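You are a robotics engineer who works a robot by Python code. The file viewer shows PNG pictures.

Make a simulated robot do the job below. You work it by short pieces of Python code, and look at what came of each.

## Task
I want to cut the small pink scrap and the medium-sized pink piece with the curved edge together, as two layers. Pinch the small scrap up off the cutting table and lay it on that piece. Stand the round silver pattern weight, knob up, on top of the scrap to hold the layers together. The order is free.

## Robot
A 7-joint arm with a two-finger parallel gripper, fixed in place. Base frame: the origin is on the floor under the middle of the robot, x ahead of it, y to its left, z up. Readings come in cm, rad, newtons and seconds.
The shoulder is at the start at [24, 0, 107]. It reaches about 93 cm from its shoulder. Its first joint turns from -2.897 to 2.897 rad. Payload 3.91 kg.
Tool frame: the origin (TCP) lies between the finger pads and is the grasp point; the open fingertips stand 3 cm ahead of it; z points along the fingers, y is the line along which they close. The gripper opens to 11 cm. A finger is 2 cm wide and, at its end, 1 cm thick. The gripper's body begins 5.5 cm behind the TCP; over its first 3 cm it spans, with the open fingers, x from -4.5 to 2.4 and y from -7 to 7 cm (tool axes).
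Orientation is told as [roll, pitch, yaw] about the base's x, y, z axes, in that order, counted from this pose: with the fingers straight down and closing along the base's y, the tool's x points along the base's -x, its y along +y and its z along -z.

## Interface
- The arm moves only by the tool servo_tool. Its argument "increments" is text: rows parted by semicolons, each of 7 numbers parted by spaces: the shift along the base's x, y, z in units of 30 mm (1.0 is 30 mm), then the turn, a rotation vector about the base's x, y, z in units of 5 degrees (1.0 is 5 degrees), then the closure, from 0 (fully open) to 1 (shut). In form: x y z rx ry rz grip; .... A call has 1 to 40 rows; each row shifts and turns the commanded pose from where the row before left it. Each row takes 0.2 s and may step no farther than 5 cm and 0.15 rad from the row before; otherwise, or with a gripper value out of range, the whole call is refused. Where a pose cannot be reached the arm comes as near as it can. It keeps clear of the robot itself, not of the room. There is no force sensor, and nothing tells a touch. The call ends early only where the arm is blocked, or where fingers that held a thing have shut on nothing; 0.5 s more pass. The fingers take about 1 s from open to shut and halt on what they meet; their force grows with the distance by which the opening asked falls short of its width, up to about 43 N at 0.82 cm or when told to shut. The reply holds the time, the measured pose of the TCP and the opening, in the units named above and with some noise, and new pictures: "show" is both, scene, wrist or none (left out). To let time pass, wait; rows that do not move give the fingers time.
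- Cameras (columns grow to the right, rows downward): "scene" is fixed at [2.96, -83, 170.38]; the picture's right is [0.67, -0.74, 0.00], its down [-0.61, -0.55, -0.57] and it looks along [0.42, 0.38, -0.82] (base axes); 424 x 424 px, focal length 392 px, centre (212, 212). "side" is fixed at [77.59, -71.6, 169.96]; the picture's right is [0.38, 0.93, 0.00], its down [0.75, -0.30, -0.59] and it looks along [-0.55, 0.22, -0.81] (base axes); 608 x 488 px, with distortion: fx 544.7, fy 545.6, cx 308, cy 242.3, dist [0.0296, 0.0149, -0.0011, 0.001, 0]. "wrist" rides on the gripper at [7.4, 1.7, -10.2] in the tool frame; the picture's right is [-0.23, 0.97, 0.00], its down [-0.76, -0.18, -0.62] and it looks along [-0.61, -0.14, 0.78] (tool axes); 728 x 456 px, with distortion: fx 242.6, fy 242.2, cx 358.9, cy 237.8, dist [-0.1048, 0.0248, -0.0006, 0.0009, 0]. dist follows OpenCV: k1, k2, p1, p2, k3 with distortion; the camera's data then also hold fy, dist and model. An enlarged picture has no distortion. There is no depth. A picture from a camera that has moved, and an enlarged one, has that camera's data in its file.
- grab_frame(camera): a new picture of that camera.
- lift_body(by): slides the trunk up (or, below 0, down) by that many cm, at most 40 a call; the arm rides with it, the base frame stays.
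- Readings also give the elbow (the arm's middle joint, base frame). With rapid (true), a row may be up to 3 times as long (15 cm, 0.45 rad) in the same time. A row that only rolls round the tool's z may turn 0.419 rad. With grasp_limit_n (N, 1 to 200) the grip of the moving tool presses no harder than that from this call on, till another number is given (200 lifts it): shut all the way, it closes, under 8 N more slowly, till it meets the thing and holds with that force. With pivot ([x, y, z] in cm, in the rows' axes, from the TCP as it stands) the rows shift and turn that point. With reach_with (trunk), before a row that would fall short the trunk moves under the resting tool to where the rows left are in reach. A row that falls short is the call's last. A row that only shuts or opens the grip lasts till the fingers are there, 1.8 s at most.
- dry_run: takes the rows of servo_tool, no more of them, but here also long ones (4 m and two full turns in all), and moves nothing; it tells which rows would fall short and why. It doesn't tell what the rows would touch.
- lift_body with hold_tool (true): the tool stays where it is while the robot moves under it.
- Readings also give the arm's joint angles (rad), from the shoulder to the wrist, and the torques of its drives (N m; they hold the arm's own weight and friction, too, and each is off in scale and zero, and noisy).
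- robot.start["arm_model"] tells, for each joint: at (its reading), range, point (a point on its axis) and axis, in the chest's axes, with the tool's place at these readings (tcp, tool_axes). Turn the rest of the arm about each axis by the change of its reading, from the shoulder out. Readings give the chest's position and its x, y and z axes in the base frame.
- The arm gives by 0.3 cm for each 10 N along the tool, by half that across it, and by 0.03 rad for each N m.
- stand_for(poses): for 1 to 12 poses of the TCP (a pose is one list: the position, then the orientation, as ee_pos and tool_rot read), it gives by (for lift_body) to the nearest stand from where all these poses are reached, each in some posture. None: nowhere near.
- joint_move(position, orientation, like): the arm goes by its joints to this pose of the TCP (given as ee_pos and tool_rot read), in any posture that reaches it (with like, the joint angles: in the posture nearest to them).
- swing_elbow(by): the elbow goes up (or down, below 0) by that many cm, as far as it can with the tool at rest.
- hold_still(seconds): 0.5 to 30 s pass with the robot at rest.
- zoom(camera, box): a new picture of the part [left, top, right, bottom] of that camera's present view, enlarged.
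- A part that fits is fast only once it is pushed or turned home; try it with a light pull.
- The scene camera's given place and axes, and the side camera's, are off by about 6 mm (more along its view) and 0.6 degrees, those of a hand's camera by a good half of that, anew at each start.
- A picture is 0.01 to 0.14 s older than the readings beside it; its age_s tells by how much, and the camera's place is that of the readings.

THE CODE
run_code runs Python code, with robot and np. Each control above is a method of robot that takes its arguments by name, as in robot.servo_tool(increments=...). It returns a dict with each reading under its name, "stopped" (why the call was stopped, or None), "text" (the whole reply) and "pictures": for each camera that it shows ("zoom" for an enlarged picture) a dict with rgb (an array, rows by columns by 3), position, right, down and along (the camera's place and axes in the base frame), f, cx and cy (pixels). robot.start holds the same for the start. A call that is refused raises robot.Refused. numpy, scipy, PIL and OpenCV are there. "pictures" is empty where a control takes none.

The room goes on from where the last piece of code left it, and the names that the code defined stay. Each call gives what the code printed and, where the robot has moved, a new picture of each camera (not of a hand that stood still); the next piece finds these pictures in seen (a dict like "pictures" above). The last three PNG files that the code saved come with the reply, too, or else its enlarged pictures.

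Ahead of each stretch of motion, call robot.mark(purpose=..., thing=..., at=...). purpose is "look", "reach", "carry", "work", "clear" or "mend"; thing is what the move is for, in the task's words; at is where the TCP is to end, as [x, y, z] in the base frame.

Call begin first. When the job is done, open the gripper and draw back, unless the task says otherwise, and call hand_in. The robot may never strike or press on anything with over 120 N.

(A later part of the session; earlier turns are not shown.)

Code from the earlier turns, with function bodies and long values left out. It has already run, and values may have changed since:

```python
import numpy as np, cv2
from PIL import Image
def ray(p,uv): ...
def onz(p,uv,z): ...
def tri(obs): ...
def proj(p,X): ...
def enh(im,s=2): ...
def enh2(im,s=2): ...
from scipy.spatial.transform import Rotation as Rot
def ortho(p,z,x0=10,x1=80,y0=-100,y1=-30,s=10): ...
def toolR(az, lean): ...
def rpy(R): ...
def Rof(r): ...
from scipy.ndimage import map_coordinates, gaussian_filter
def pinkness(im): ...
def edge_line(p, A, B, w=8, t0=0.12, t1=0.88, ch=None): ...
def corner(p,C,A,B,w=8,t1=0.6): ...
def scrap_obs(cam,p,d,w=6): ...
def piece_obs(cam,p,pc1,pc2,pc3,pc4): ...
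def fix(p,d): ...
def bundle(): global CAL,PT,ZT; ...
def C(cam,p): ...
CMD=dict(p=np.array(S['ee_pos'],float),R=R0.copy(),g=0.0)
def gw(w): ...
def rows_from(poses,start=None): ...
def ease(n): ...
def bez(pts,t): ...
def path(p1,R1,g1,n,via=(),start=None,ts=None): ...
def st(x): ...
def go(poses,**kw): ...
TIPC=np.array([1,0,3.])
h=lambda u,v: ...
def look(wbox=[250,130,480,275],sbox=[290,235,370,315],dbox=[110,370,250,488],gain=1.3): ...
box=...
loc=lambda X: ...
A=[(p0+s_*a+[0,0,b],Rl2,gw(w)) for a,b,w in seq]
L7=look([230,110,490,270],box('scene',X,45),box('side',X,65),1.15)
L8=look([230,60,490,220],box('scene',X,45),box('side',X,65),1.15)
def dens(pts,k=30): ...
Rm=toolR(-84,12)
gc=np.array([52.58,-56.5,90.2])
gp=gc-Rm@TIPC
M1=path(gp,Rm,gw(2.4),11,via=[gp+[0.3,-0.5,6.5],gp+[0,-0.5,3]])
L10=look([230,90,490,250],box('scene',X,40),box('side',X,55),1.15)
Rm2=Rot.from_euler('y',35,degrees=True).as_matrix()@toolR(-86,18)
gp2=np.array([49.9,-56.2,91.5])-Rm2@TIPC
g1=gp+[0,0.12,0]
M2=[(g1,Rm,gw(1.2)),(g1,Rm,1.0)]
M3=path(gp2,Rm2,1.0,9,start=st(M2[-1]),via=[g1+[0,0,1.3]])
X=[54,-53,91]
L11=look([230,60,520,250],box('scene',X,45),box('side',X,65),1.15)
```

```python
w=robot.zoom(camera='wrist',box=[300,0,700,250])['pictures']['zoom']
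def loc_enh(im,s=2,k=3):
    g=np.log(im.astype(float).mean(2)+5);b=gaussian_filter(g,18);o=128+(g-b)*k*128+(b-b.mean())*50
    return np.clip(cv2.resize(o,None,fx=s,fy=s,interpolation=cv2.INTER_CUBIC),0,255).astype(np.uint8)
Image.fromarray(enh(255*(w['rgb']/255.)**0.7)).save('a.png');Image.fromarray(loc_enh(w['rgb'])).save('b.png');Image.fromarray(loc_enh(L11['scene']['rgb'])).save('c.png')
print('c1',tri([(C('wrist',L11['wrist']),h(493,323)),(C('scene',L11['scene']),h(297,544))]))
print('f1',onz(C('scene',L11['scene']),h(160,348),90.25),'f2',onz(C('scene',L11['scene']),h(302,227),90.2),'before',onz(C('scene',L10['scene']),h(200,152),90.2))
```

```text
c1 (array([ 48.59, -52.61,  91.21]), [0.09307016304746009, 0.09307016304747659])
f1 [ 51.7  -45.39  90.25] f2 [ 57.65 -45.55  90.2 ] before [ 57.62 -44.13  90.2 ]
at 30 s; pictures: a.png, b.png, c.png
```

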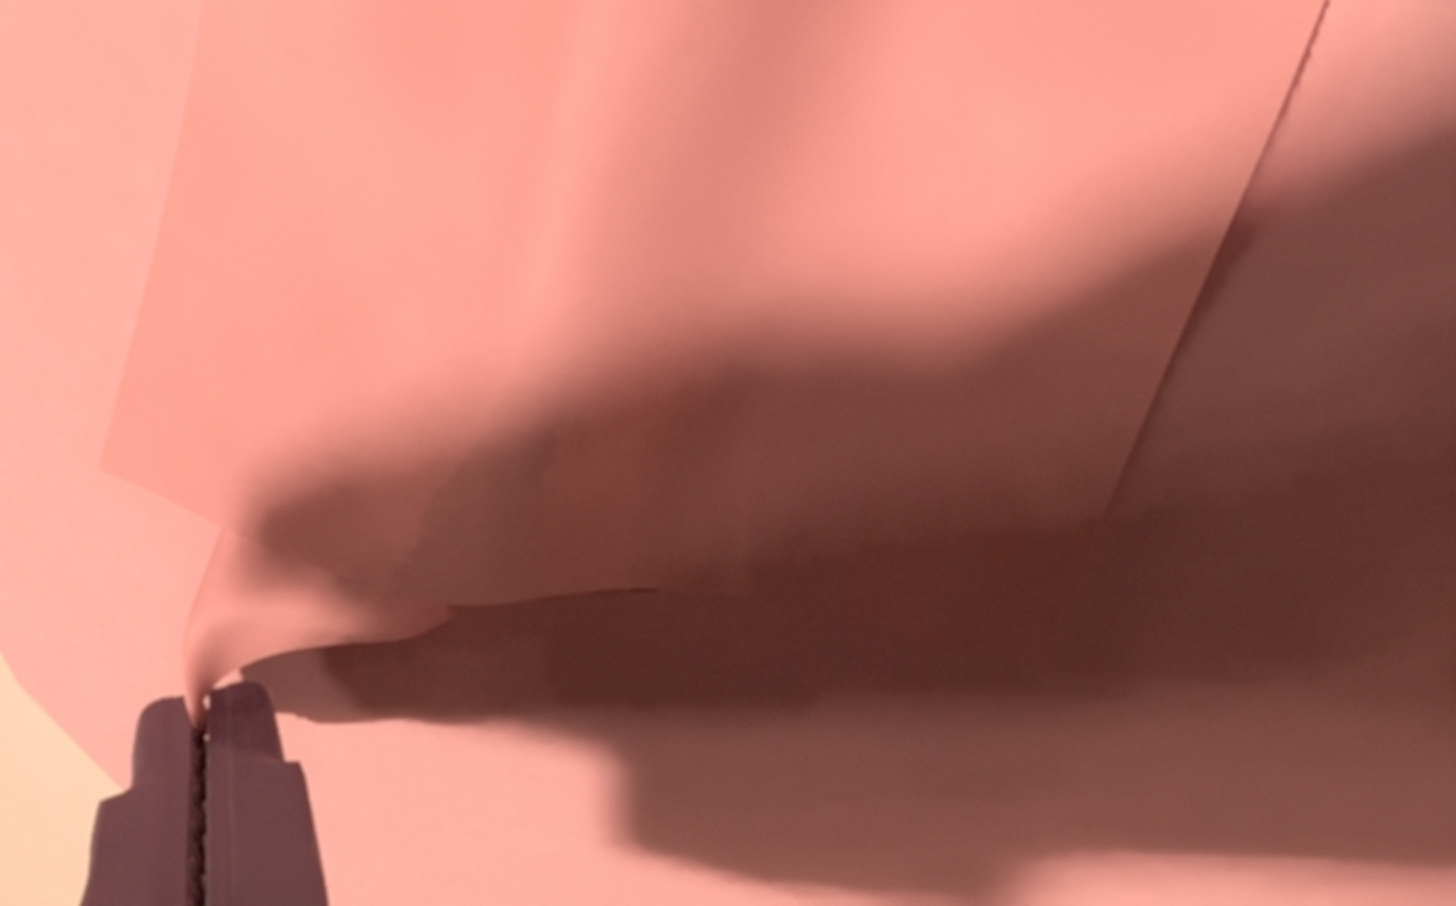

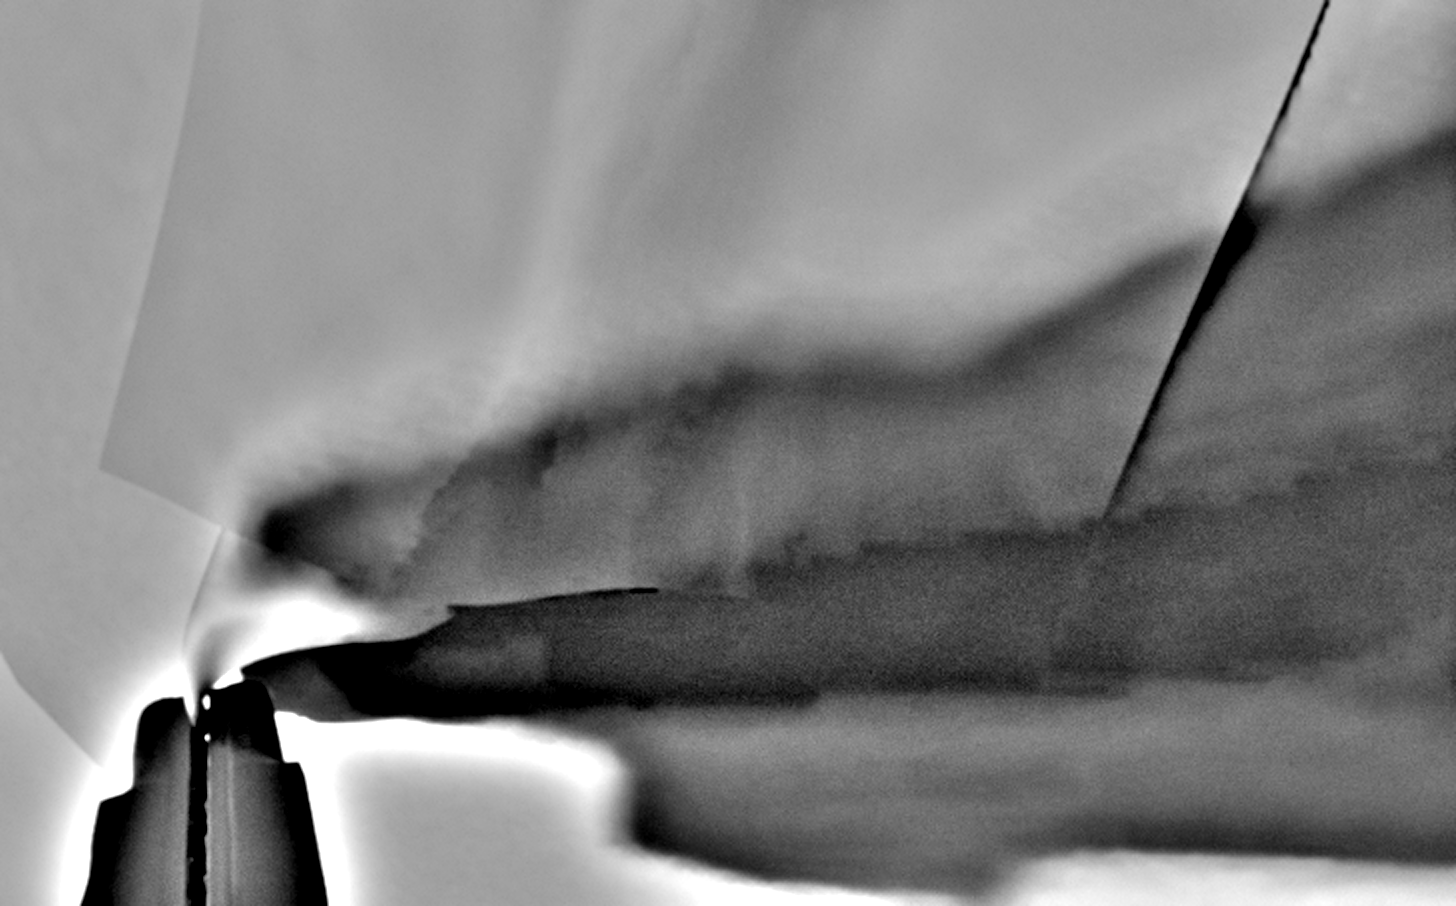

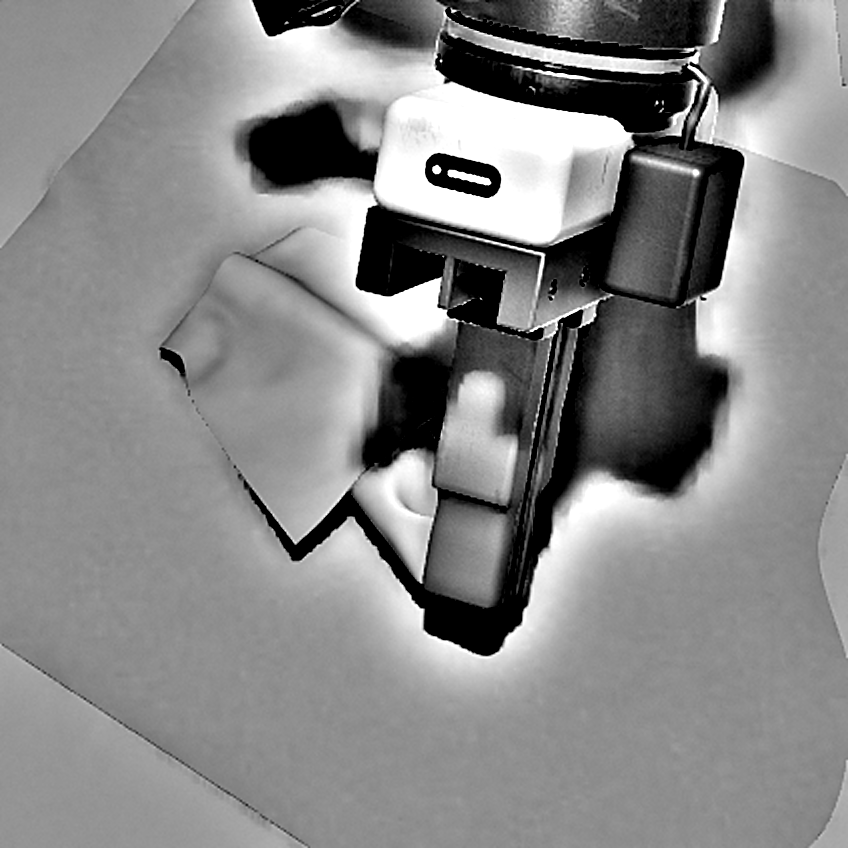

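```python
Rh=toolR(-78,14)
hp=np.array([47.5,-58.0,94.5])-Rh@TIPC
robot.mark(purpose='clear',thing='small pink scrap',at=[float(v) for v in hp])
p0=CMD['p'].copy()
O=[(p0+[-0.1,0,0.05],Rm2,gw(1.0)),(p0+[-0.25,0,0.15],Rm2,gw(2.0)),(p0+[-0.4,-0.05,0.25],Rm2,gw(2.6)),(p0+[-0.45,-0.2,0.3],Rm2,gw(2.6)),(p0+[-0.5,-0.6,0.35],Rm2,gw(2.6))]
O+=path(hp,Rh,gw(2.6),8,start=st(O[-1]),via=[p0+[-0.6,-2.8,0.6]],ts=[.1,.23,.38,.54,.69,.82,.92,.98,1])
d=robot.dry_run(increments=rows_from(O));print(d['text'])
if 'every row is in reach' in d['text']:
    r=go(O)
    X=[53.5,-52,90.5]
    L12=look([330,0,700,230],box('scene',X,45),box('side',X,60),1.15)
```

```text
every row is in reach
stopped None t 33.2 pos [47.72, -58.16, 97.65] err [ 0.17  0.08 -0.  ] rot [-0.001, -0.245, -1.359] roterr [-0.05  0.05  0.12] w 2.62
 q [0.44, 1.749, 1.496, 1.435, 1.527, 1.456, 2.611] tau [-0.28, 21.16, -10.21, -1.17, 0.12, -0.15, 0.03] elbow [54.75, -18.13, 113.35] chest [13.99, -0.02, 107.02]
at 33 s; pictures: scene, wrist, side, a.png, b.png, c.png
```

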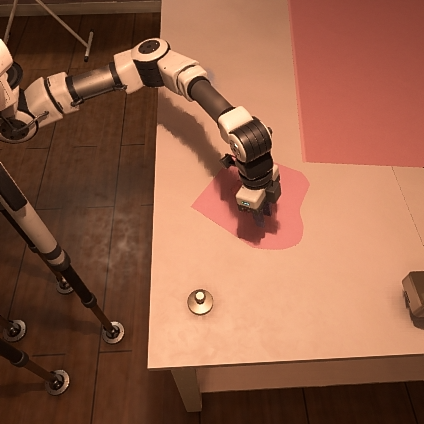

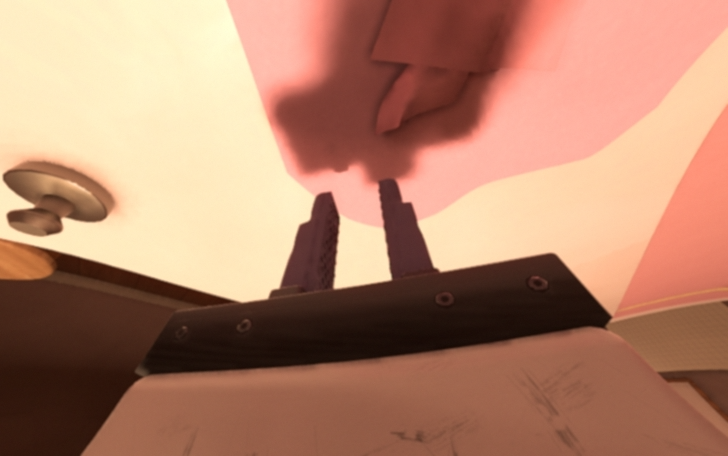

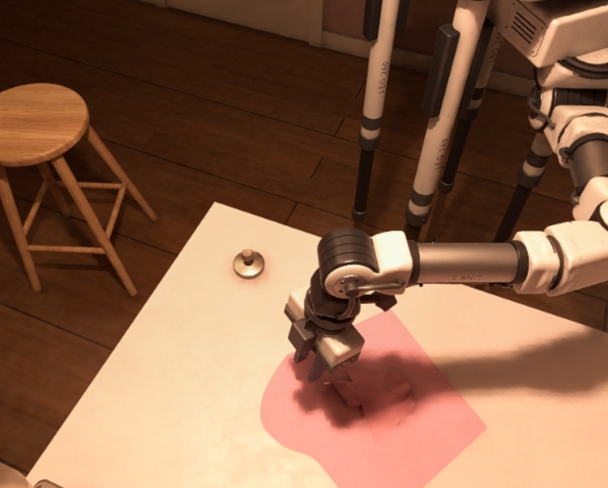

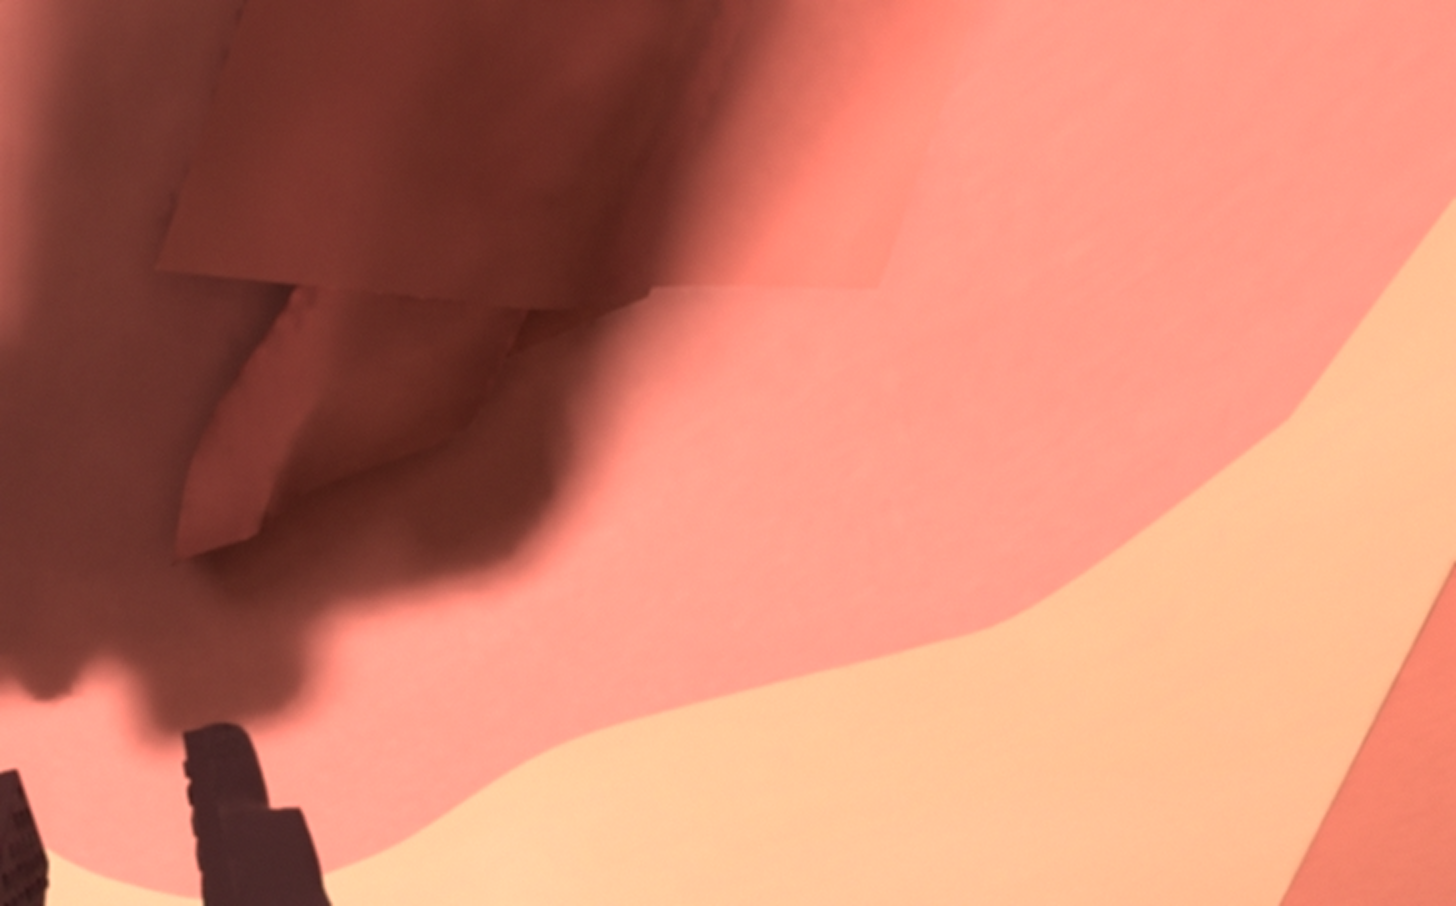

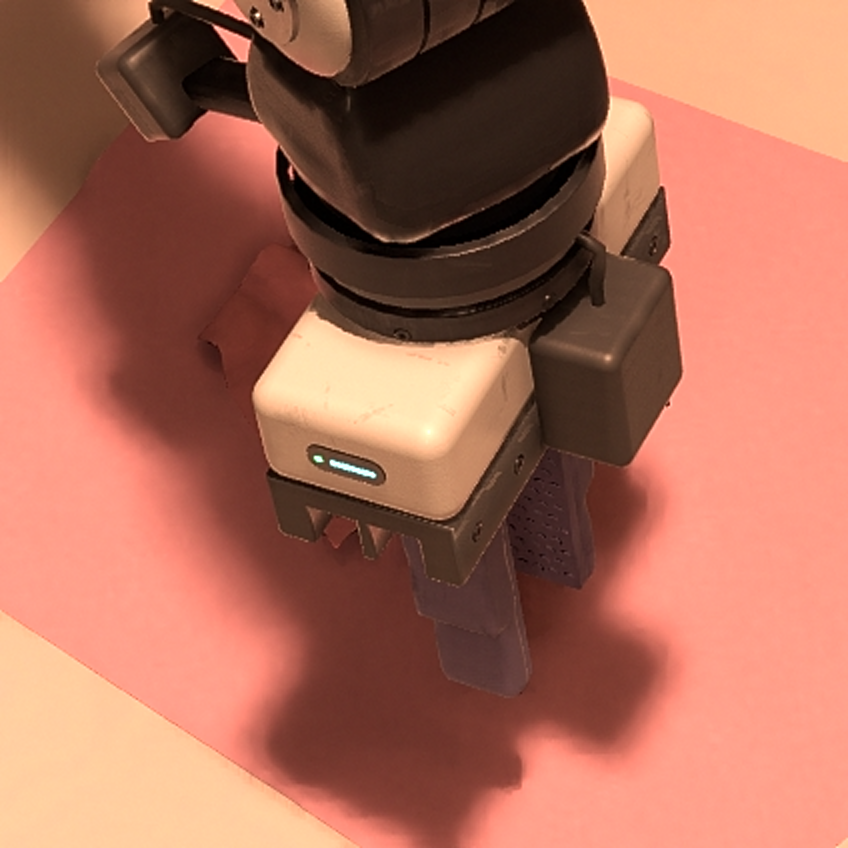

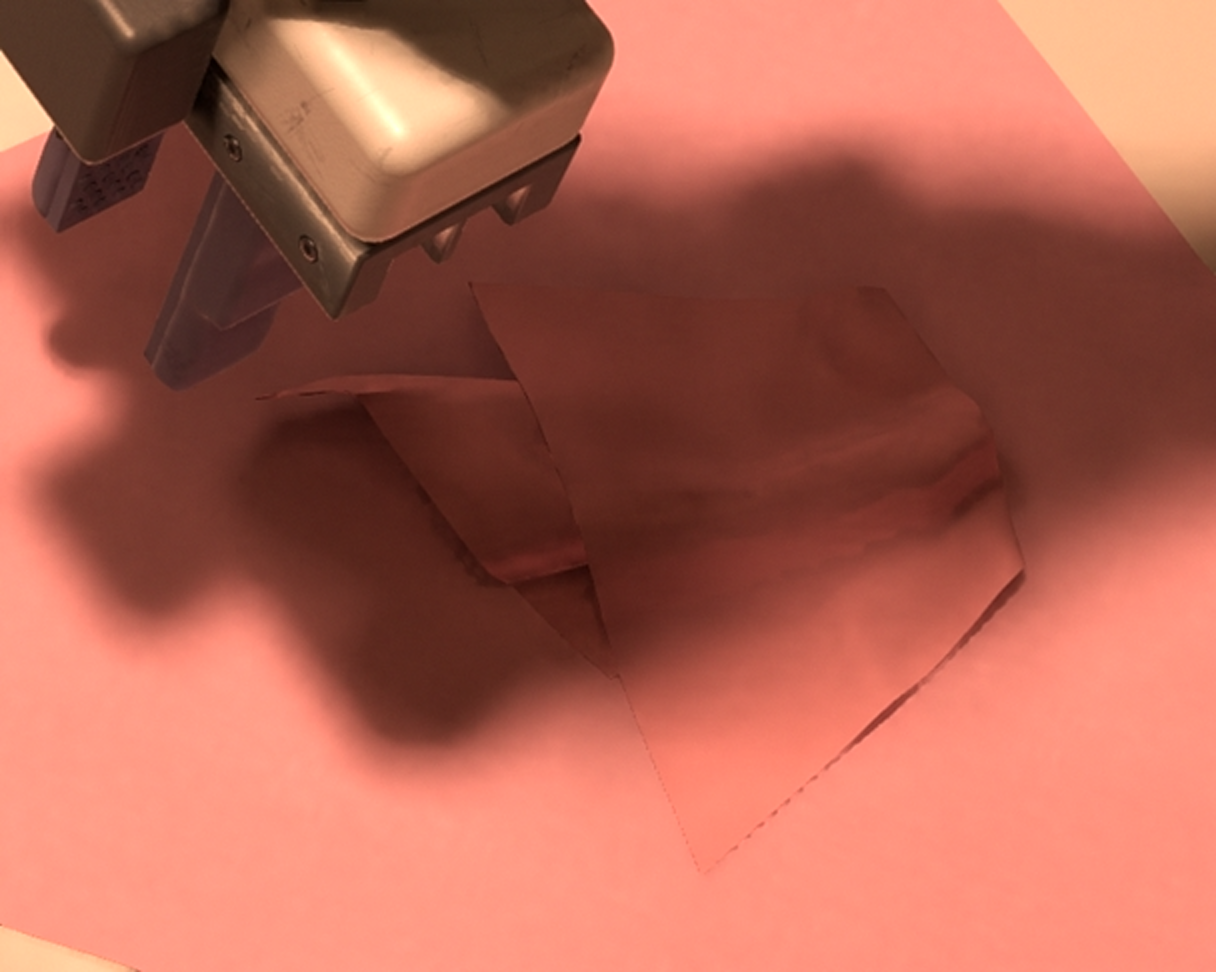

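```python
w_,sd_=C('wrist',L12['wrist']),C('side',L12['side'])
for n,u,v in [('tip',(175,563),(255,398)),('top',(260,533),(357,393)),('c1',(155,270),(470,281)),('c2',(879,288),(705,874)),('n2',(650,295),(615,677)),('sb',(462,433),(490,570)),('n1',(300,287),(517,380)),('sb2',(530,310),(586,562))]:
    print(n,*tri([(w_,h(*u)),(sd_,h(*v))]))
L13=look([355,30,515,150],box('scene',X,45),box('side',[53,-52.5,90.5],48),1.15)
Image.fromarray(enh(np.clip(L13['wrist']['rgb']*1.9,0,255))).save('a.png')
Image.fromarray(loc_enh(L13['side']['rgb'])).save('b.png')
Image.fromarray(enh(np.clip(L13['side']['rgb']*1.7,0,255))).save('c.png')
```

```text
tip [ 49.22 -57.27  90.21] [0.03544311963643204, 0.03544311963642758]
top [ 50.41 -55.84  91.94] [0.021902289843111065, 0.02190228984310504]
c1 [ 48.73 -52.68  90.56] [0.014745498311298243, 0.014745498311286475]
c2 [ 60.16 -53.33  89.97] [0.004245303967819574, 0.004245303967851812]
n2 [ 56.44 -53.3   90.07] [0.0051555881842986016, 0.005155588184303573]
sb [ 53.9  -54.82  90.73] [0.15048349985818155, 0.15048349985815948]
n1 [ 50.85 -52.8   90.77] [0.10444644556585662, 0.10444644556585475]
sb2 [ 54.41 -53.14  90.67] [0.16300166064022492, 0.16300166064022859]
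at 33 s; pictures: a.png, b.png, c.png
```

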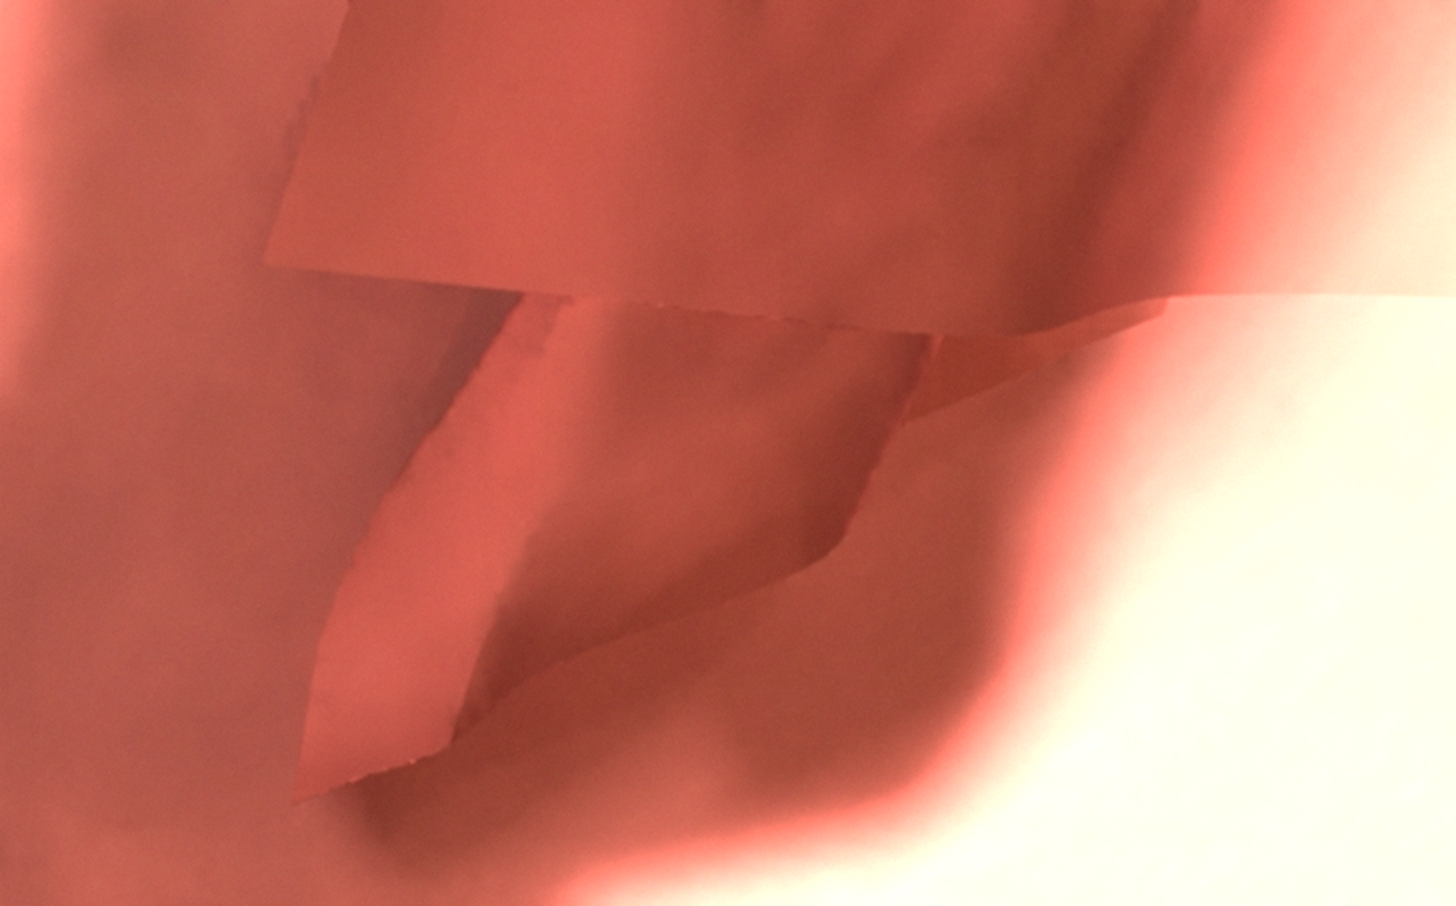

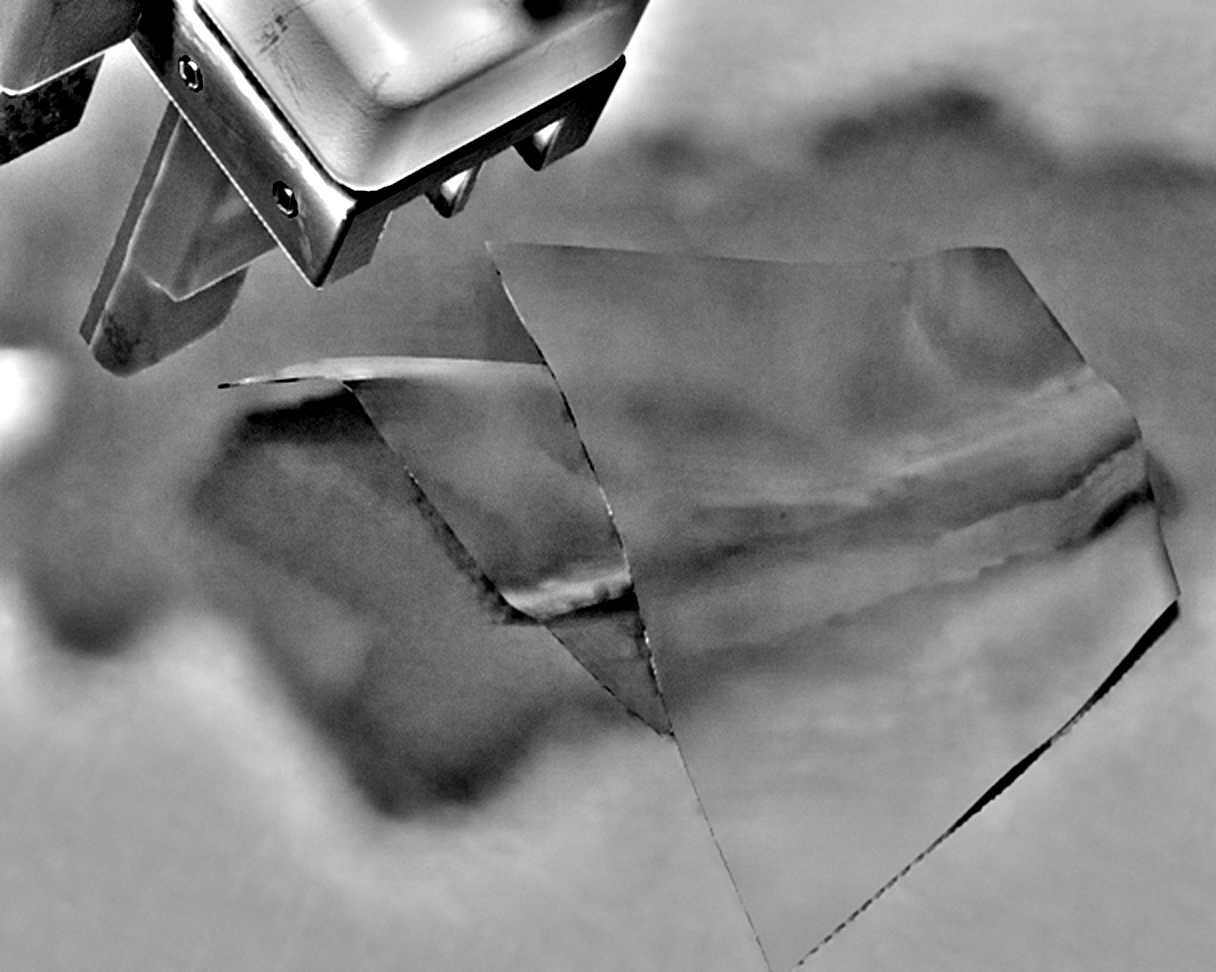

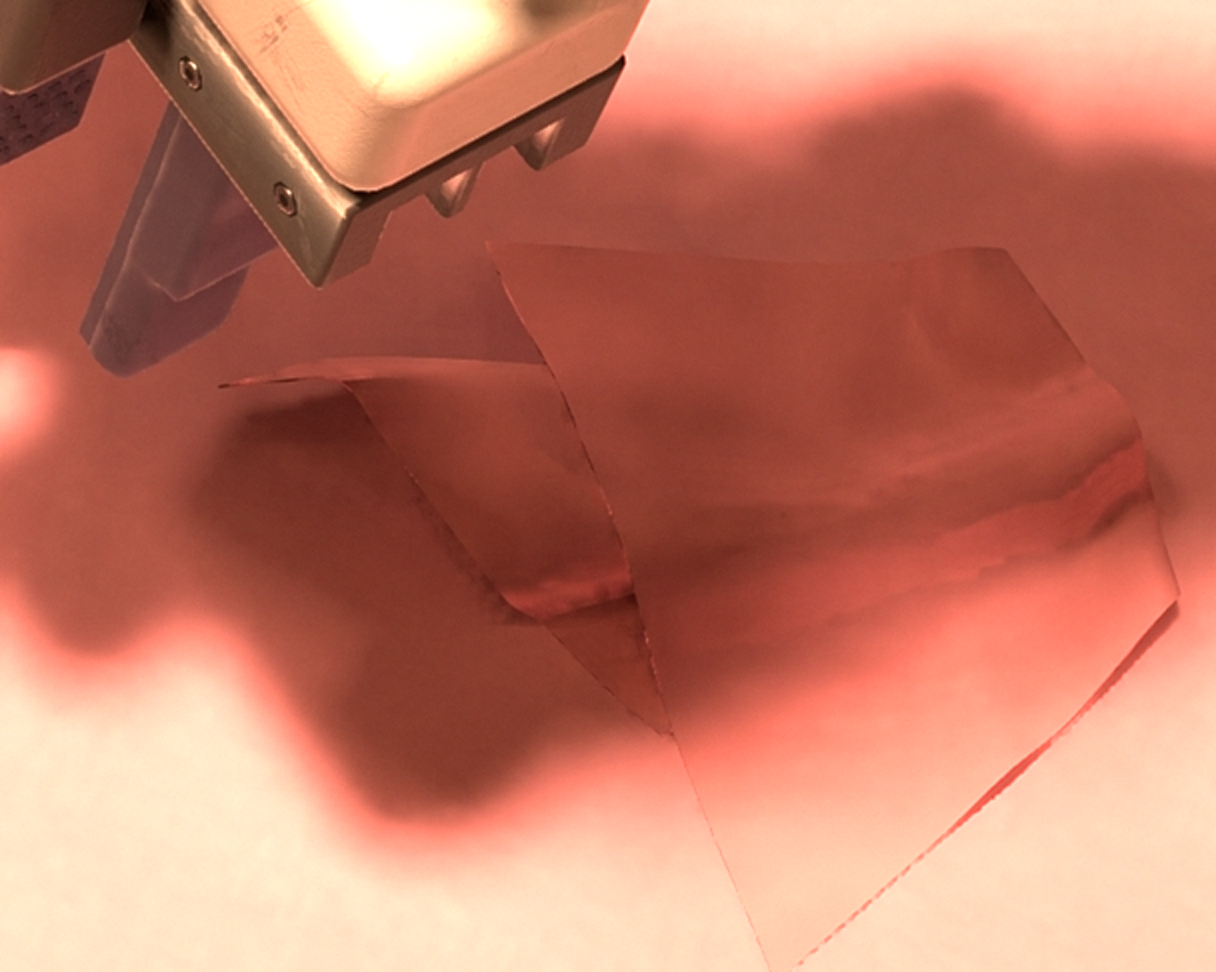

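```python
Rs0=toolR(-62,0);sp=Rs0[:,1].copy();npv=np.array([sp[1],-sp[0],0])
Rs=Rot.from_rotvec(npv*np.radians(0.6)).as_matrix()@Rs0
print('y axis',Rs[:,1]*100)
def tcp_for(fm,z,w):  # centre of the -y finger's end at fm
    q=np.array([fm[0],fm[1],0])+sp*(w/2+0.5);q[2]=z+3;return q
a0=tcp_for((50.5,-55.15),92.2,5.2)
a1=tcp_for((51.3,-55.4),89.68,5.2)
A=path(a0,Rs,gw(5.2),8,via=[a0+[-0.8,0.2,2.6]],ts=[.04,.14,.28,.44,.6,.76,.89,1])
A+=path(a1,Rs,gw(5.2),6,start=st(A[-1]),via=[tcp_for((51.25,-55.4),91.2,5.2)],ts=[.2,.4,.58,.74,.87,.96,1])
d=robot.dry_run(increments=rows_from(A));print(d['text'])
if 'every row is in reach' in d['text']:
    robot.mark(purpose='mend',thing='ridge in the small pink scrap',at=[float(v) for v in a1])
    r=go(A)
    X=[54,-53,90.5]
    L14=look([210,60,520,260],box('scene',X,40),box('side',X,55),1.6)
```

```text
y axis [88.29 46.94  1.05]
every row is in reach
stopped None t 36.5 pos [54.26, -53.69, 93.16] err [0.22 0.25 0.48] rot [0.007, -0.005, -1.087] roterr [-0.35  0.04 -0.28] w 5.2
 q [0.419, 1.71, 1.578, 1.278, 1.443, 1.604, 2.529] tau [0.46, 18.9, -6.61, -1.44, 0.19, -0.26, -0.03] elbow [55.08, -17.68, 111.82] chest [13.97, 0.03, 107.03]
at 37 s; pictures: scene, wrist, side, a.png, b.png, c.png
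```

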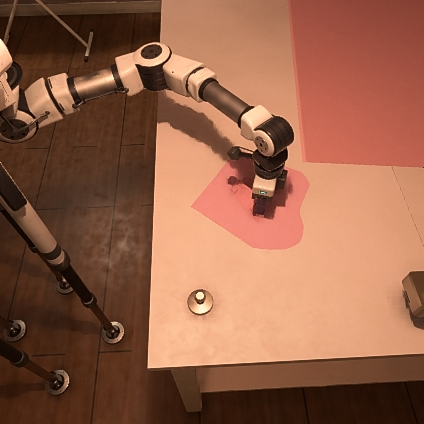

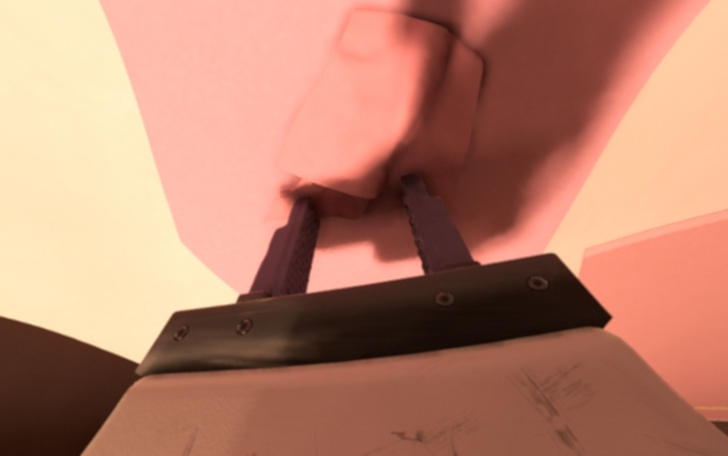

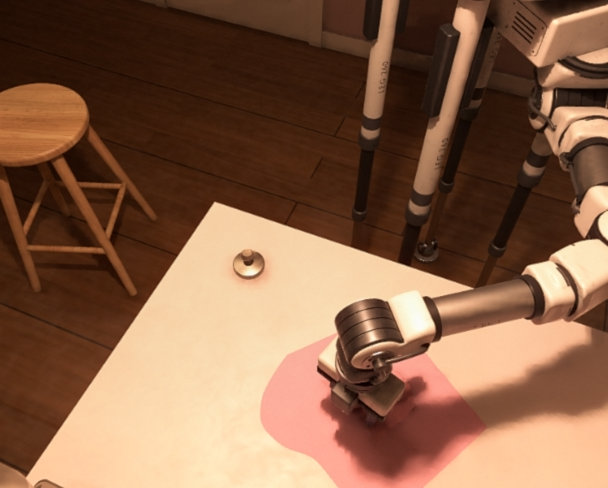

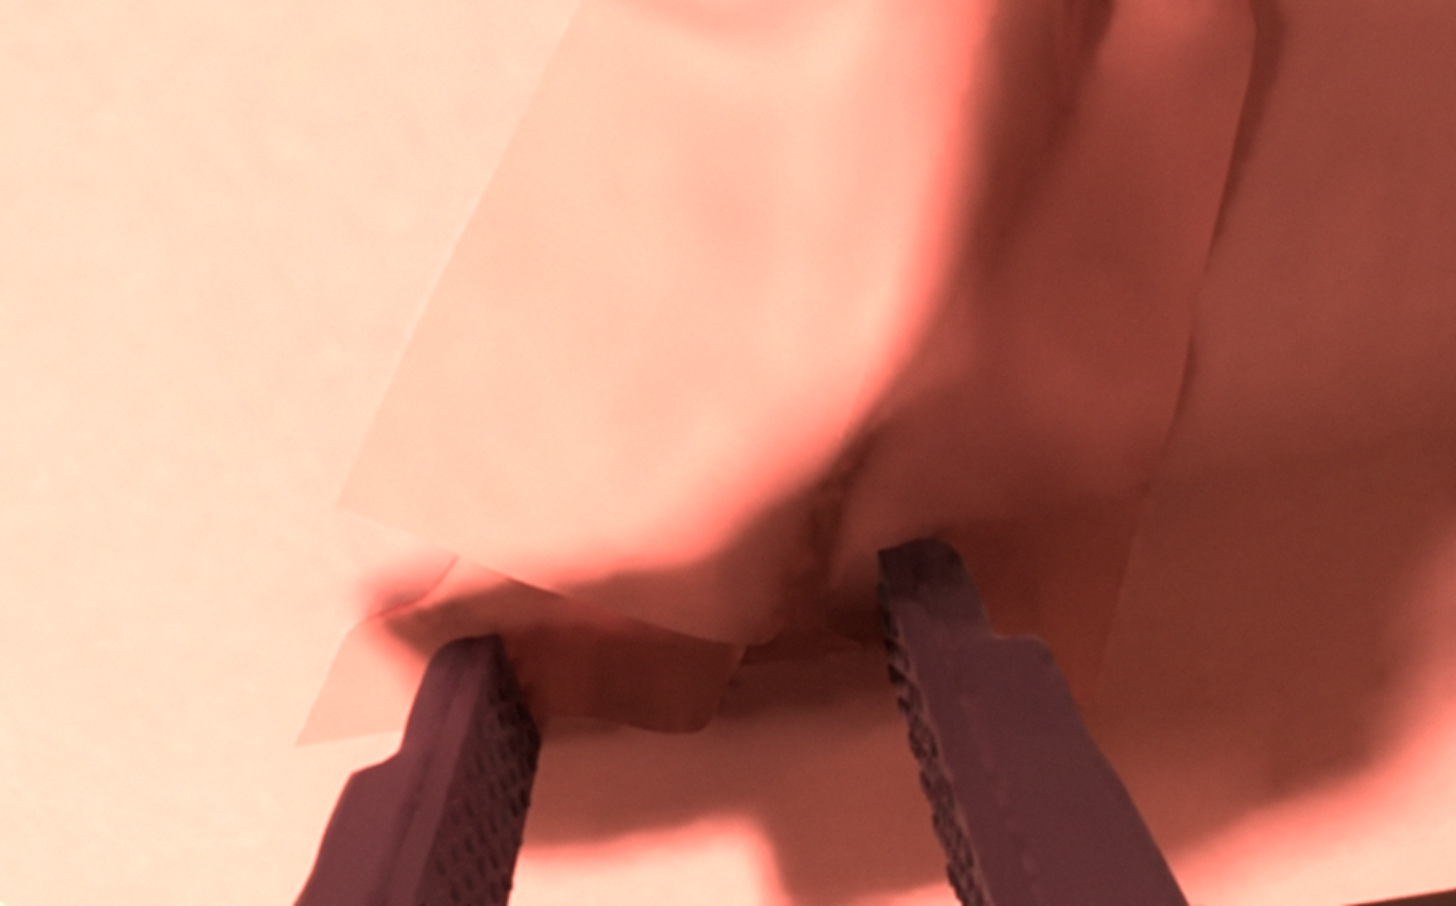

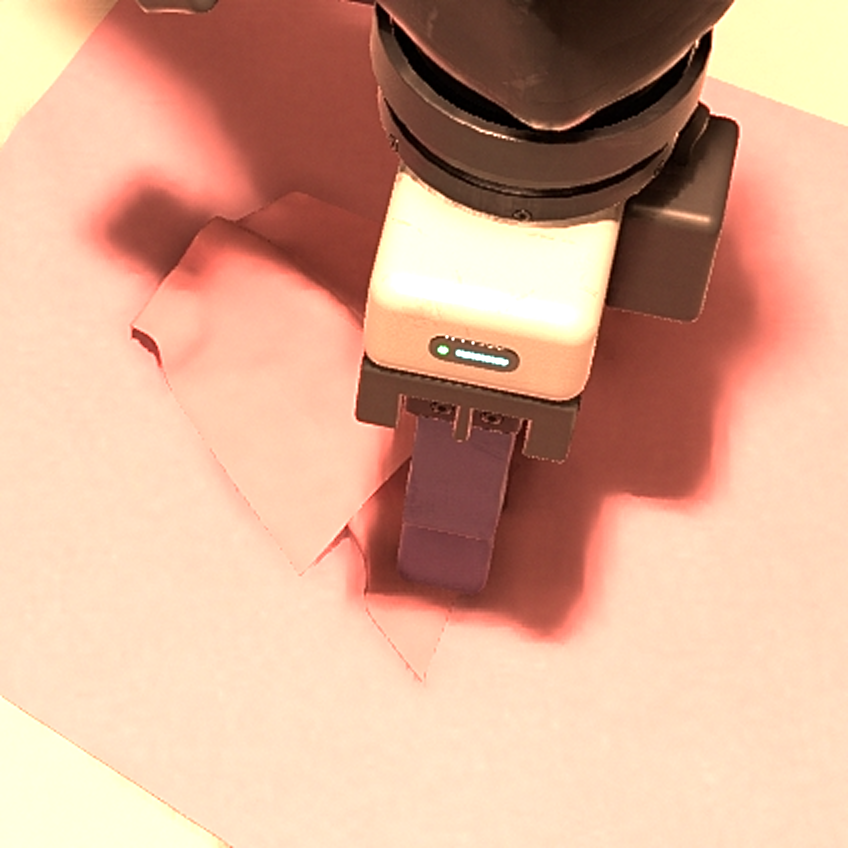

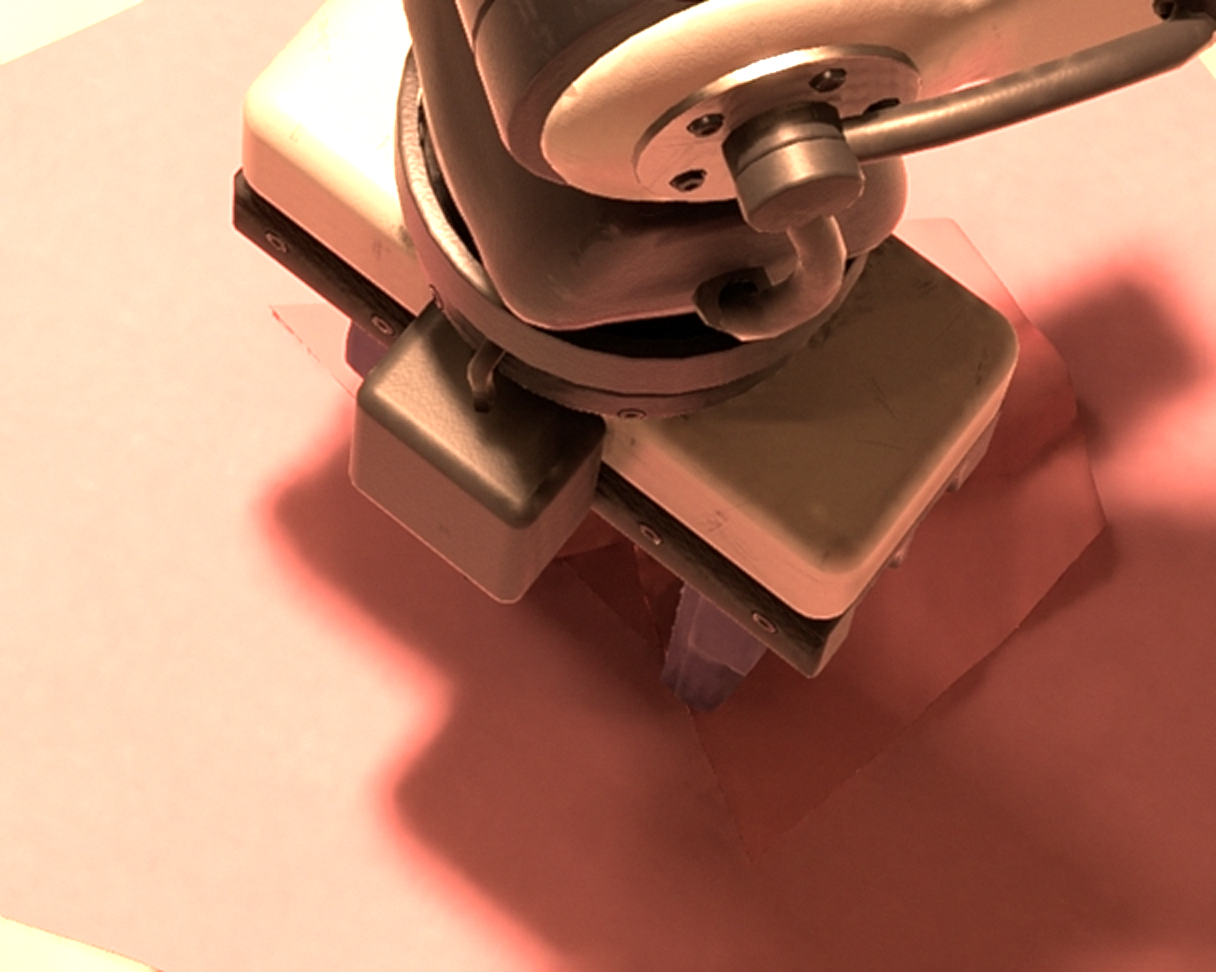

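```python
p0=CMD['p'].copy()
ws=[5.55,5.9,6.25,6.6,6.95,7.3,7.65,7.65]
sh=[0.05,0.2,0.38,0.55,0.72,0.9,1.08,1.22]
A=[(p0-sp*a,Rs,gw(w)) for a,w in zip(sh,ws)]
robot.mark(purpose='mend',thing='ridge in the small pink scrap',at=[float(v) for v in A[-1][0]])
r=go(A)
L15=look([190,0,560,250],box('scene',X,40),box('side',X,55),1.25)
```

```text
stopped None t 38.5 pos [53.22, -54.32, 93.15] err [0.26 0.2  0.47] rot [0.003, -0.006, -1.079] roterr [-0.5   0.22  0.18] w 7.59
 q [0.435, 1.71, 1.578, 1.281, 1.442, 1.602, 2.503] tau [1.06, 17.43, -6.26, 0.21, -0.11, -0.1, -0.02] elbow [54.96, -18.06, 112.04] chest [13.97, 0.03, 107.02]
at 39 s; pictures: scene, wrist, side, a.png, b.png, c.png
```

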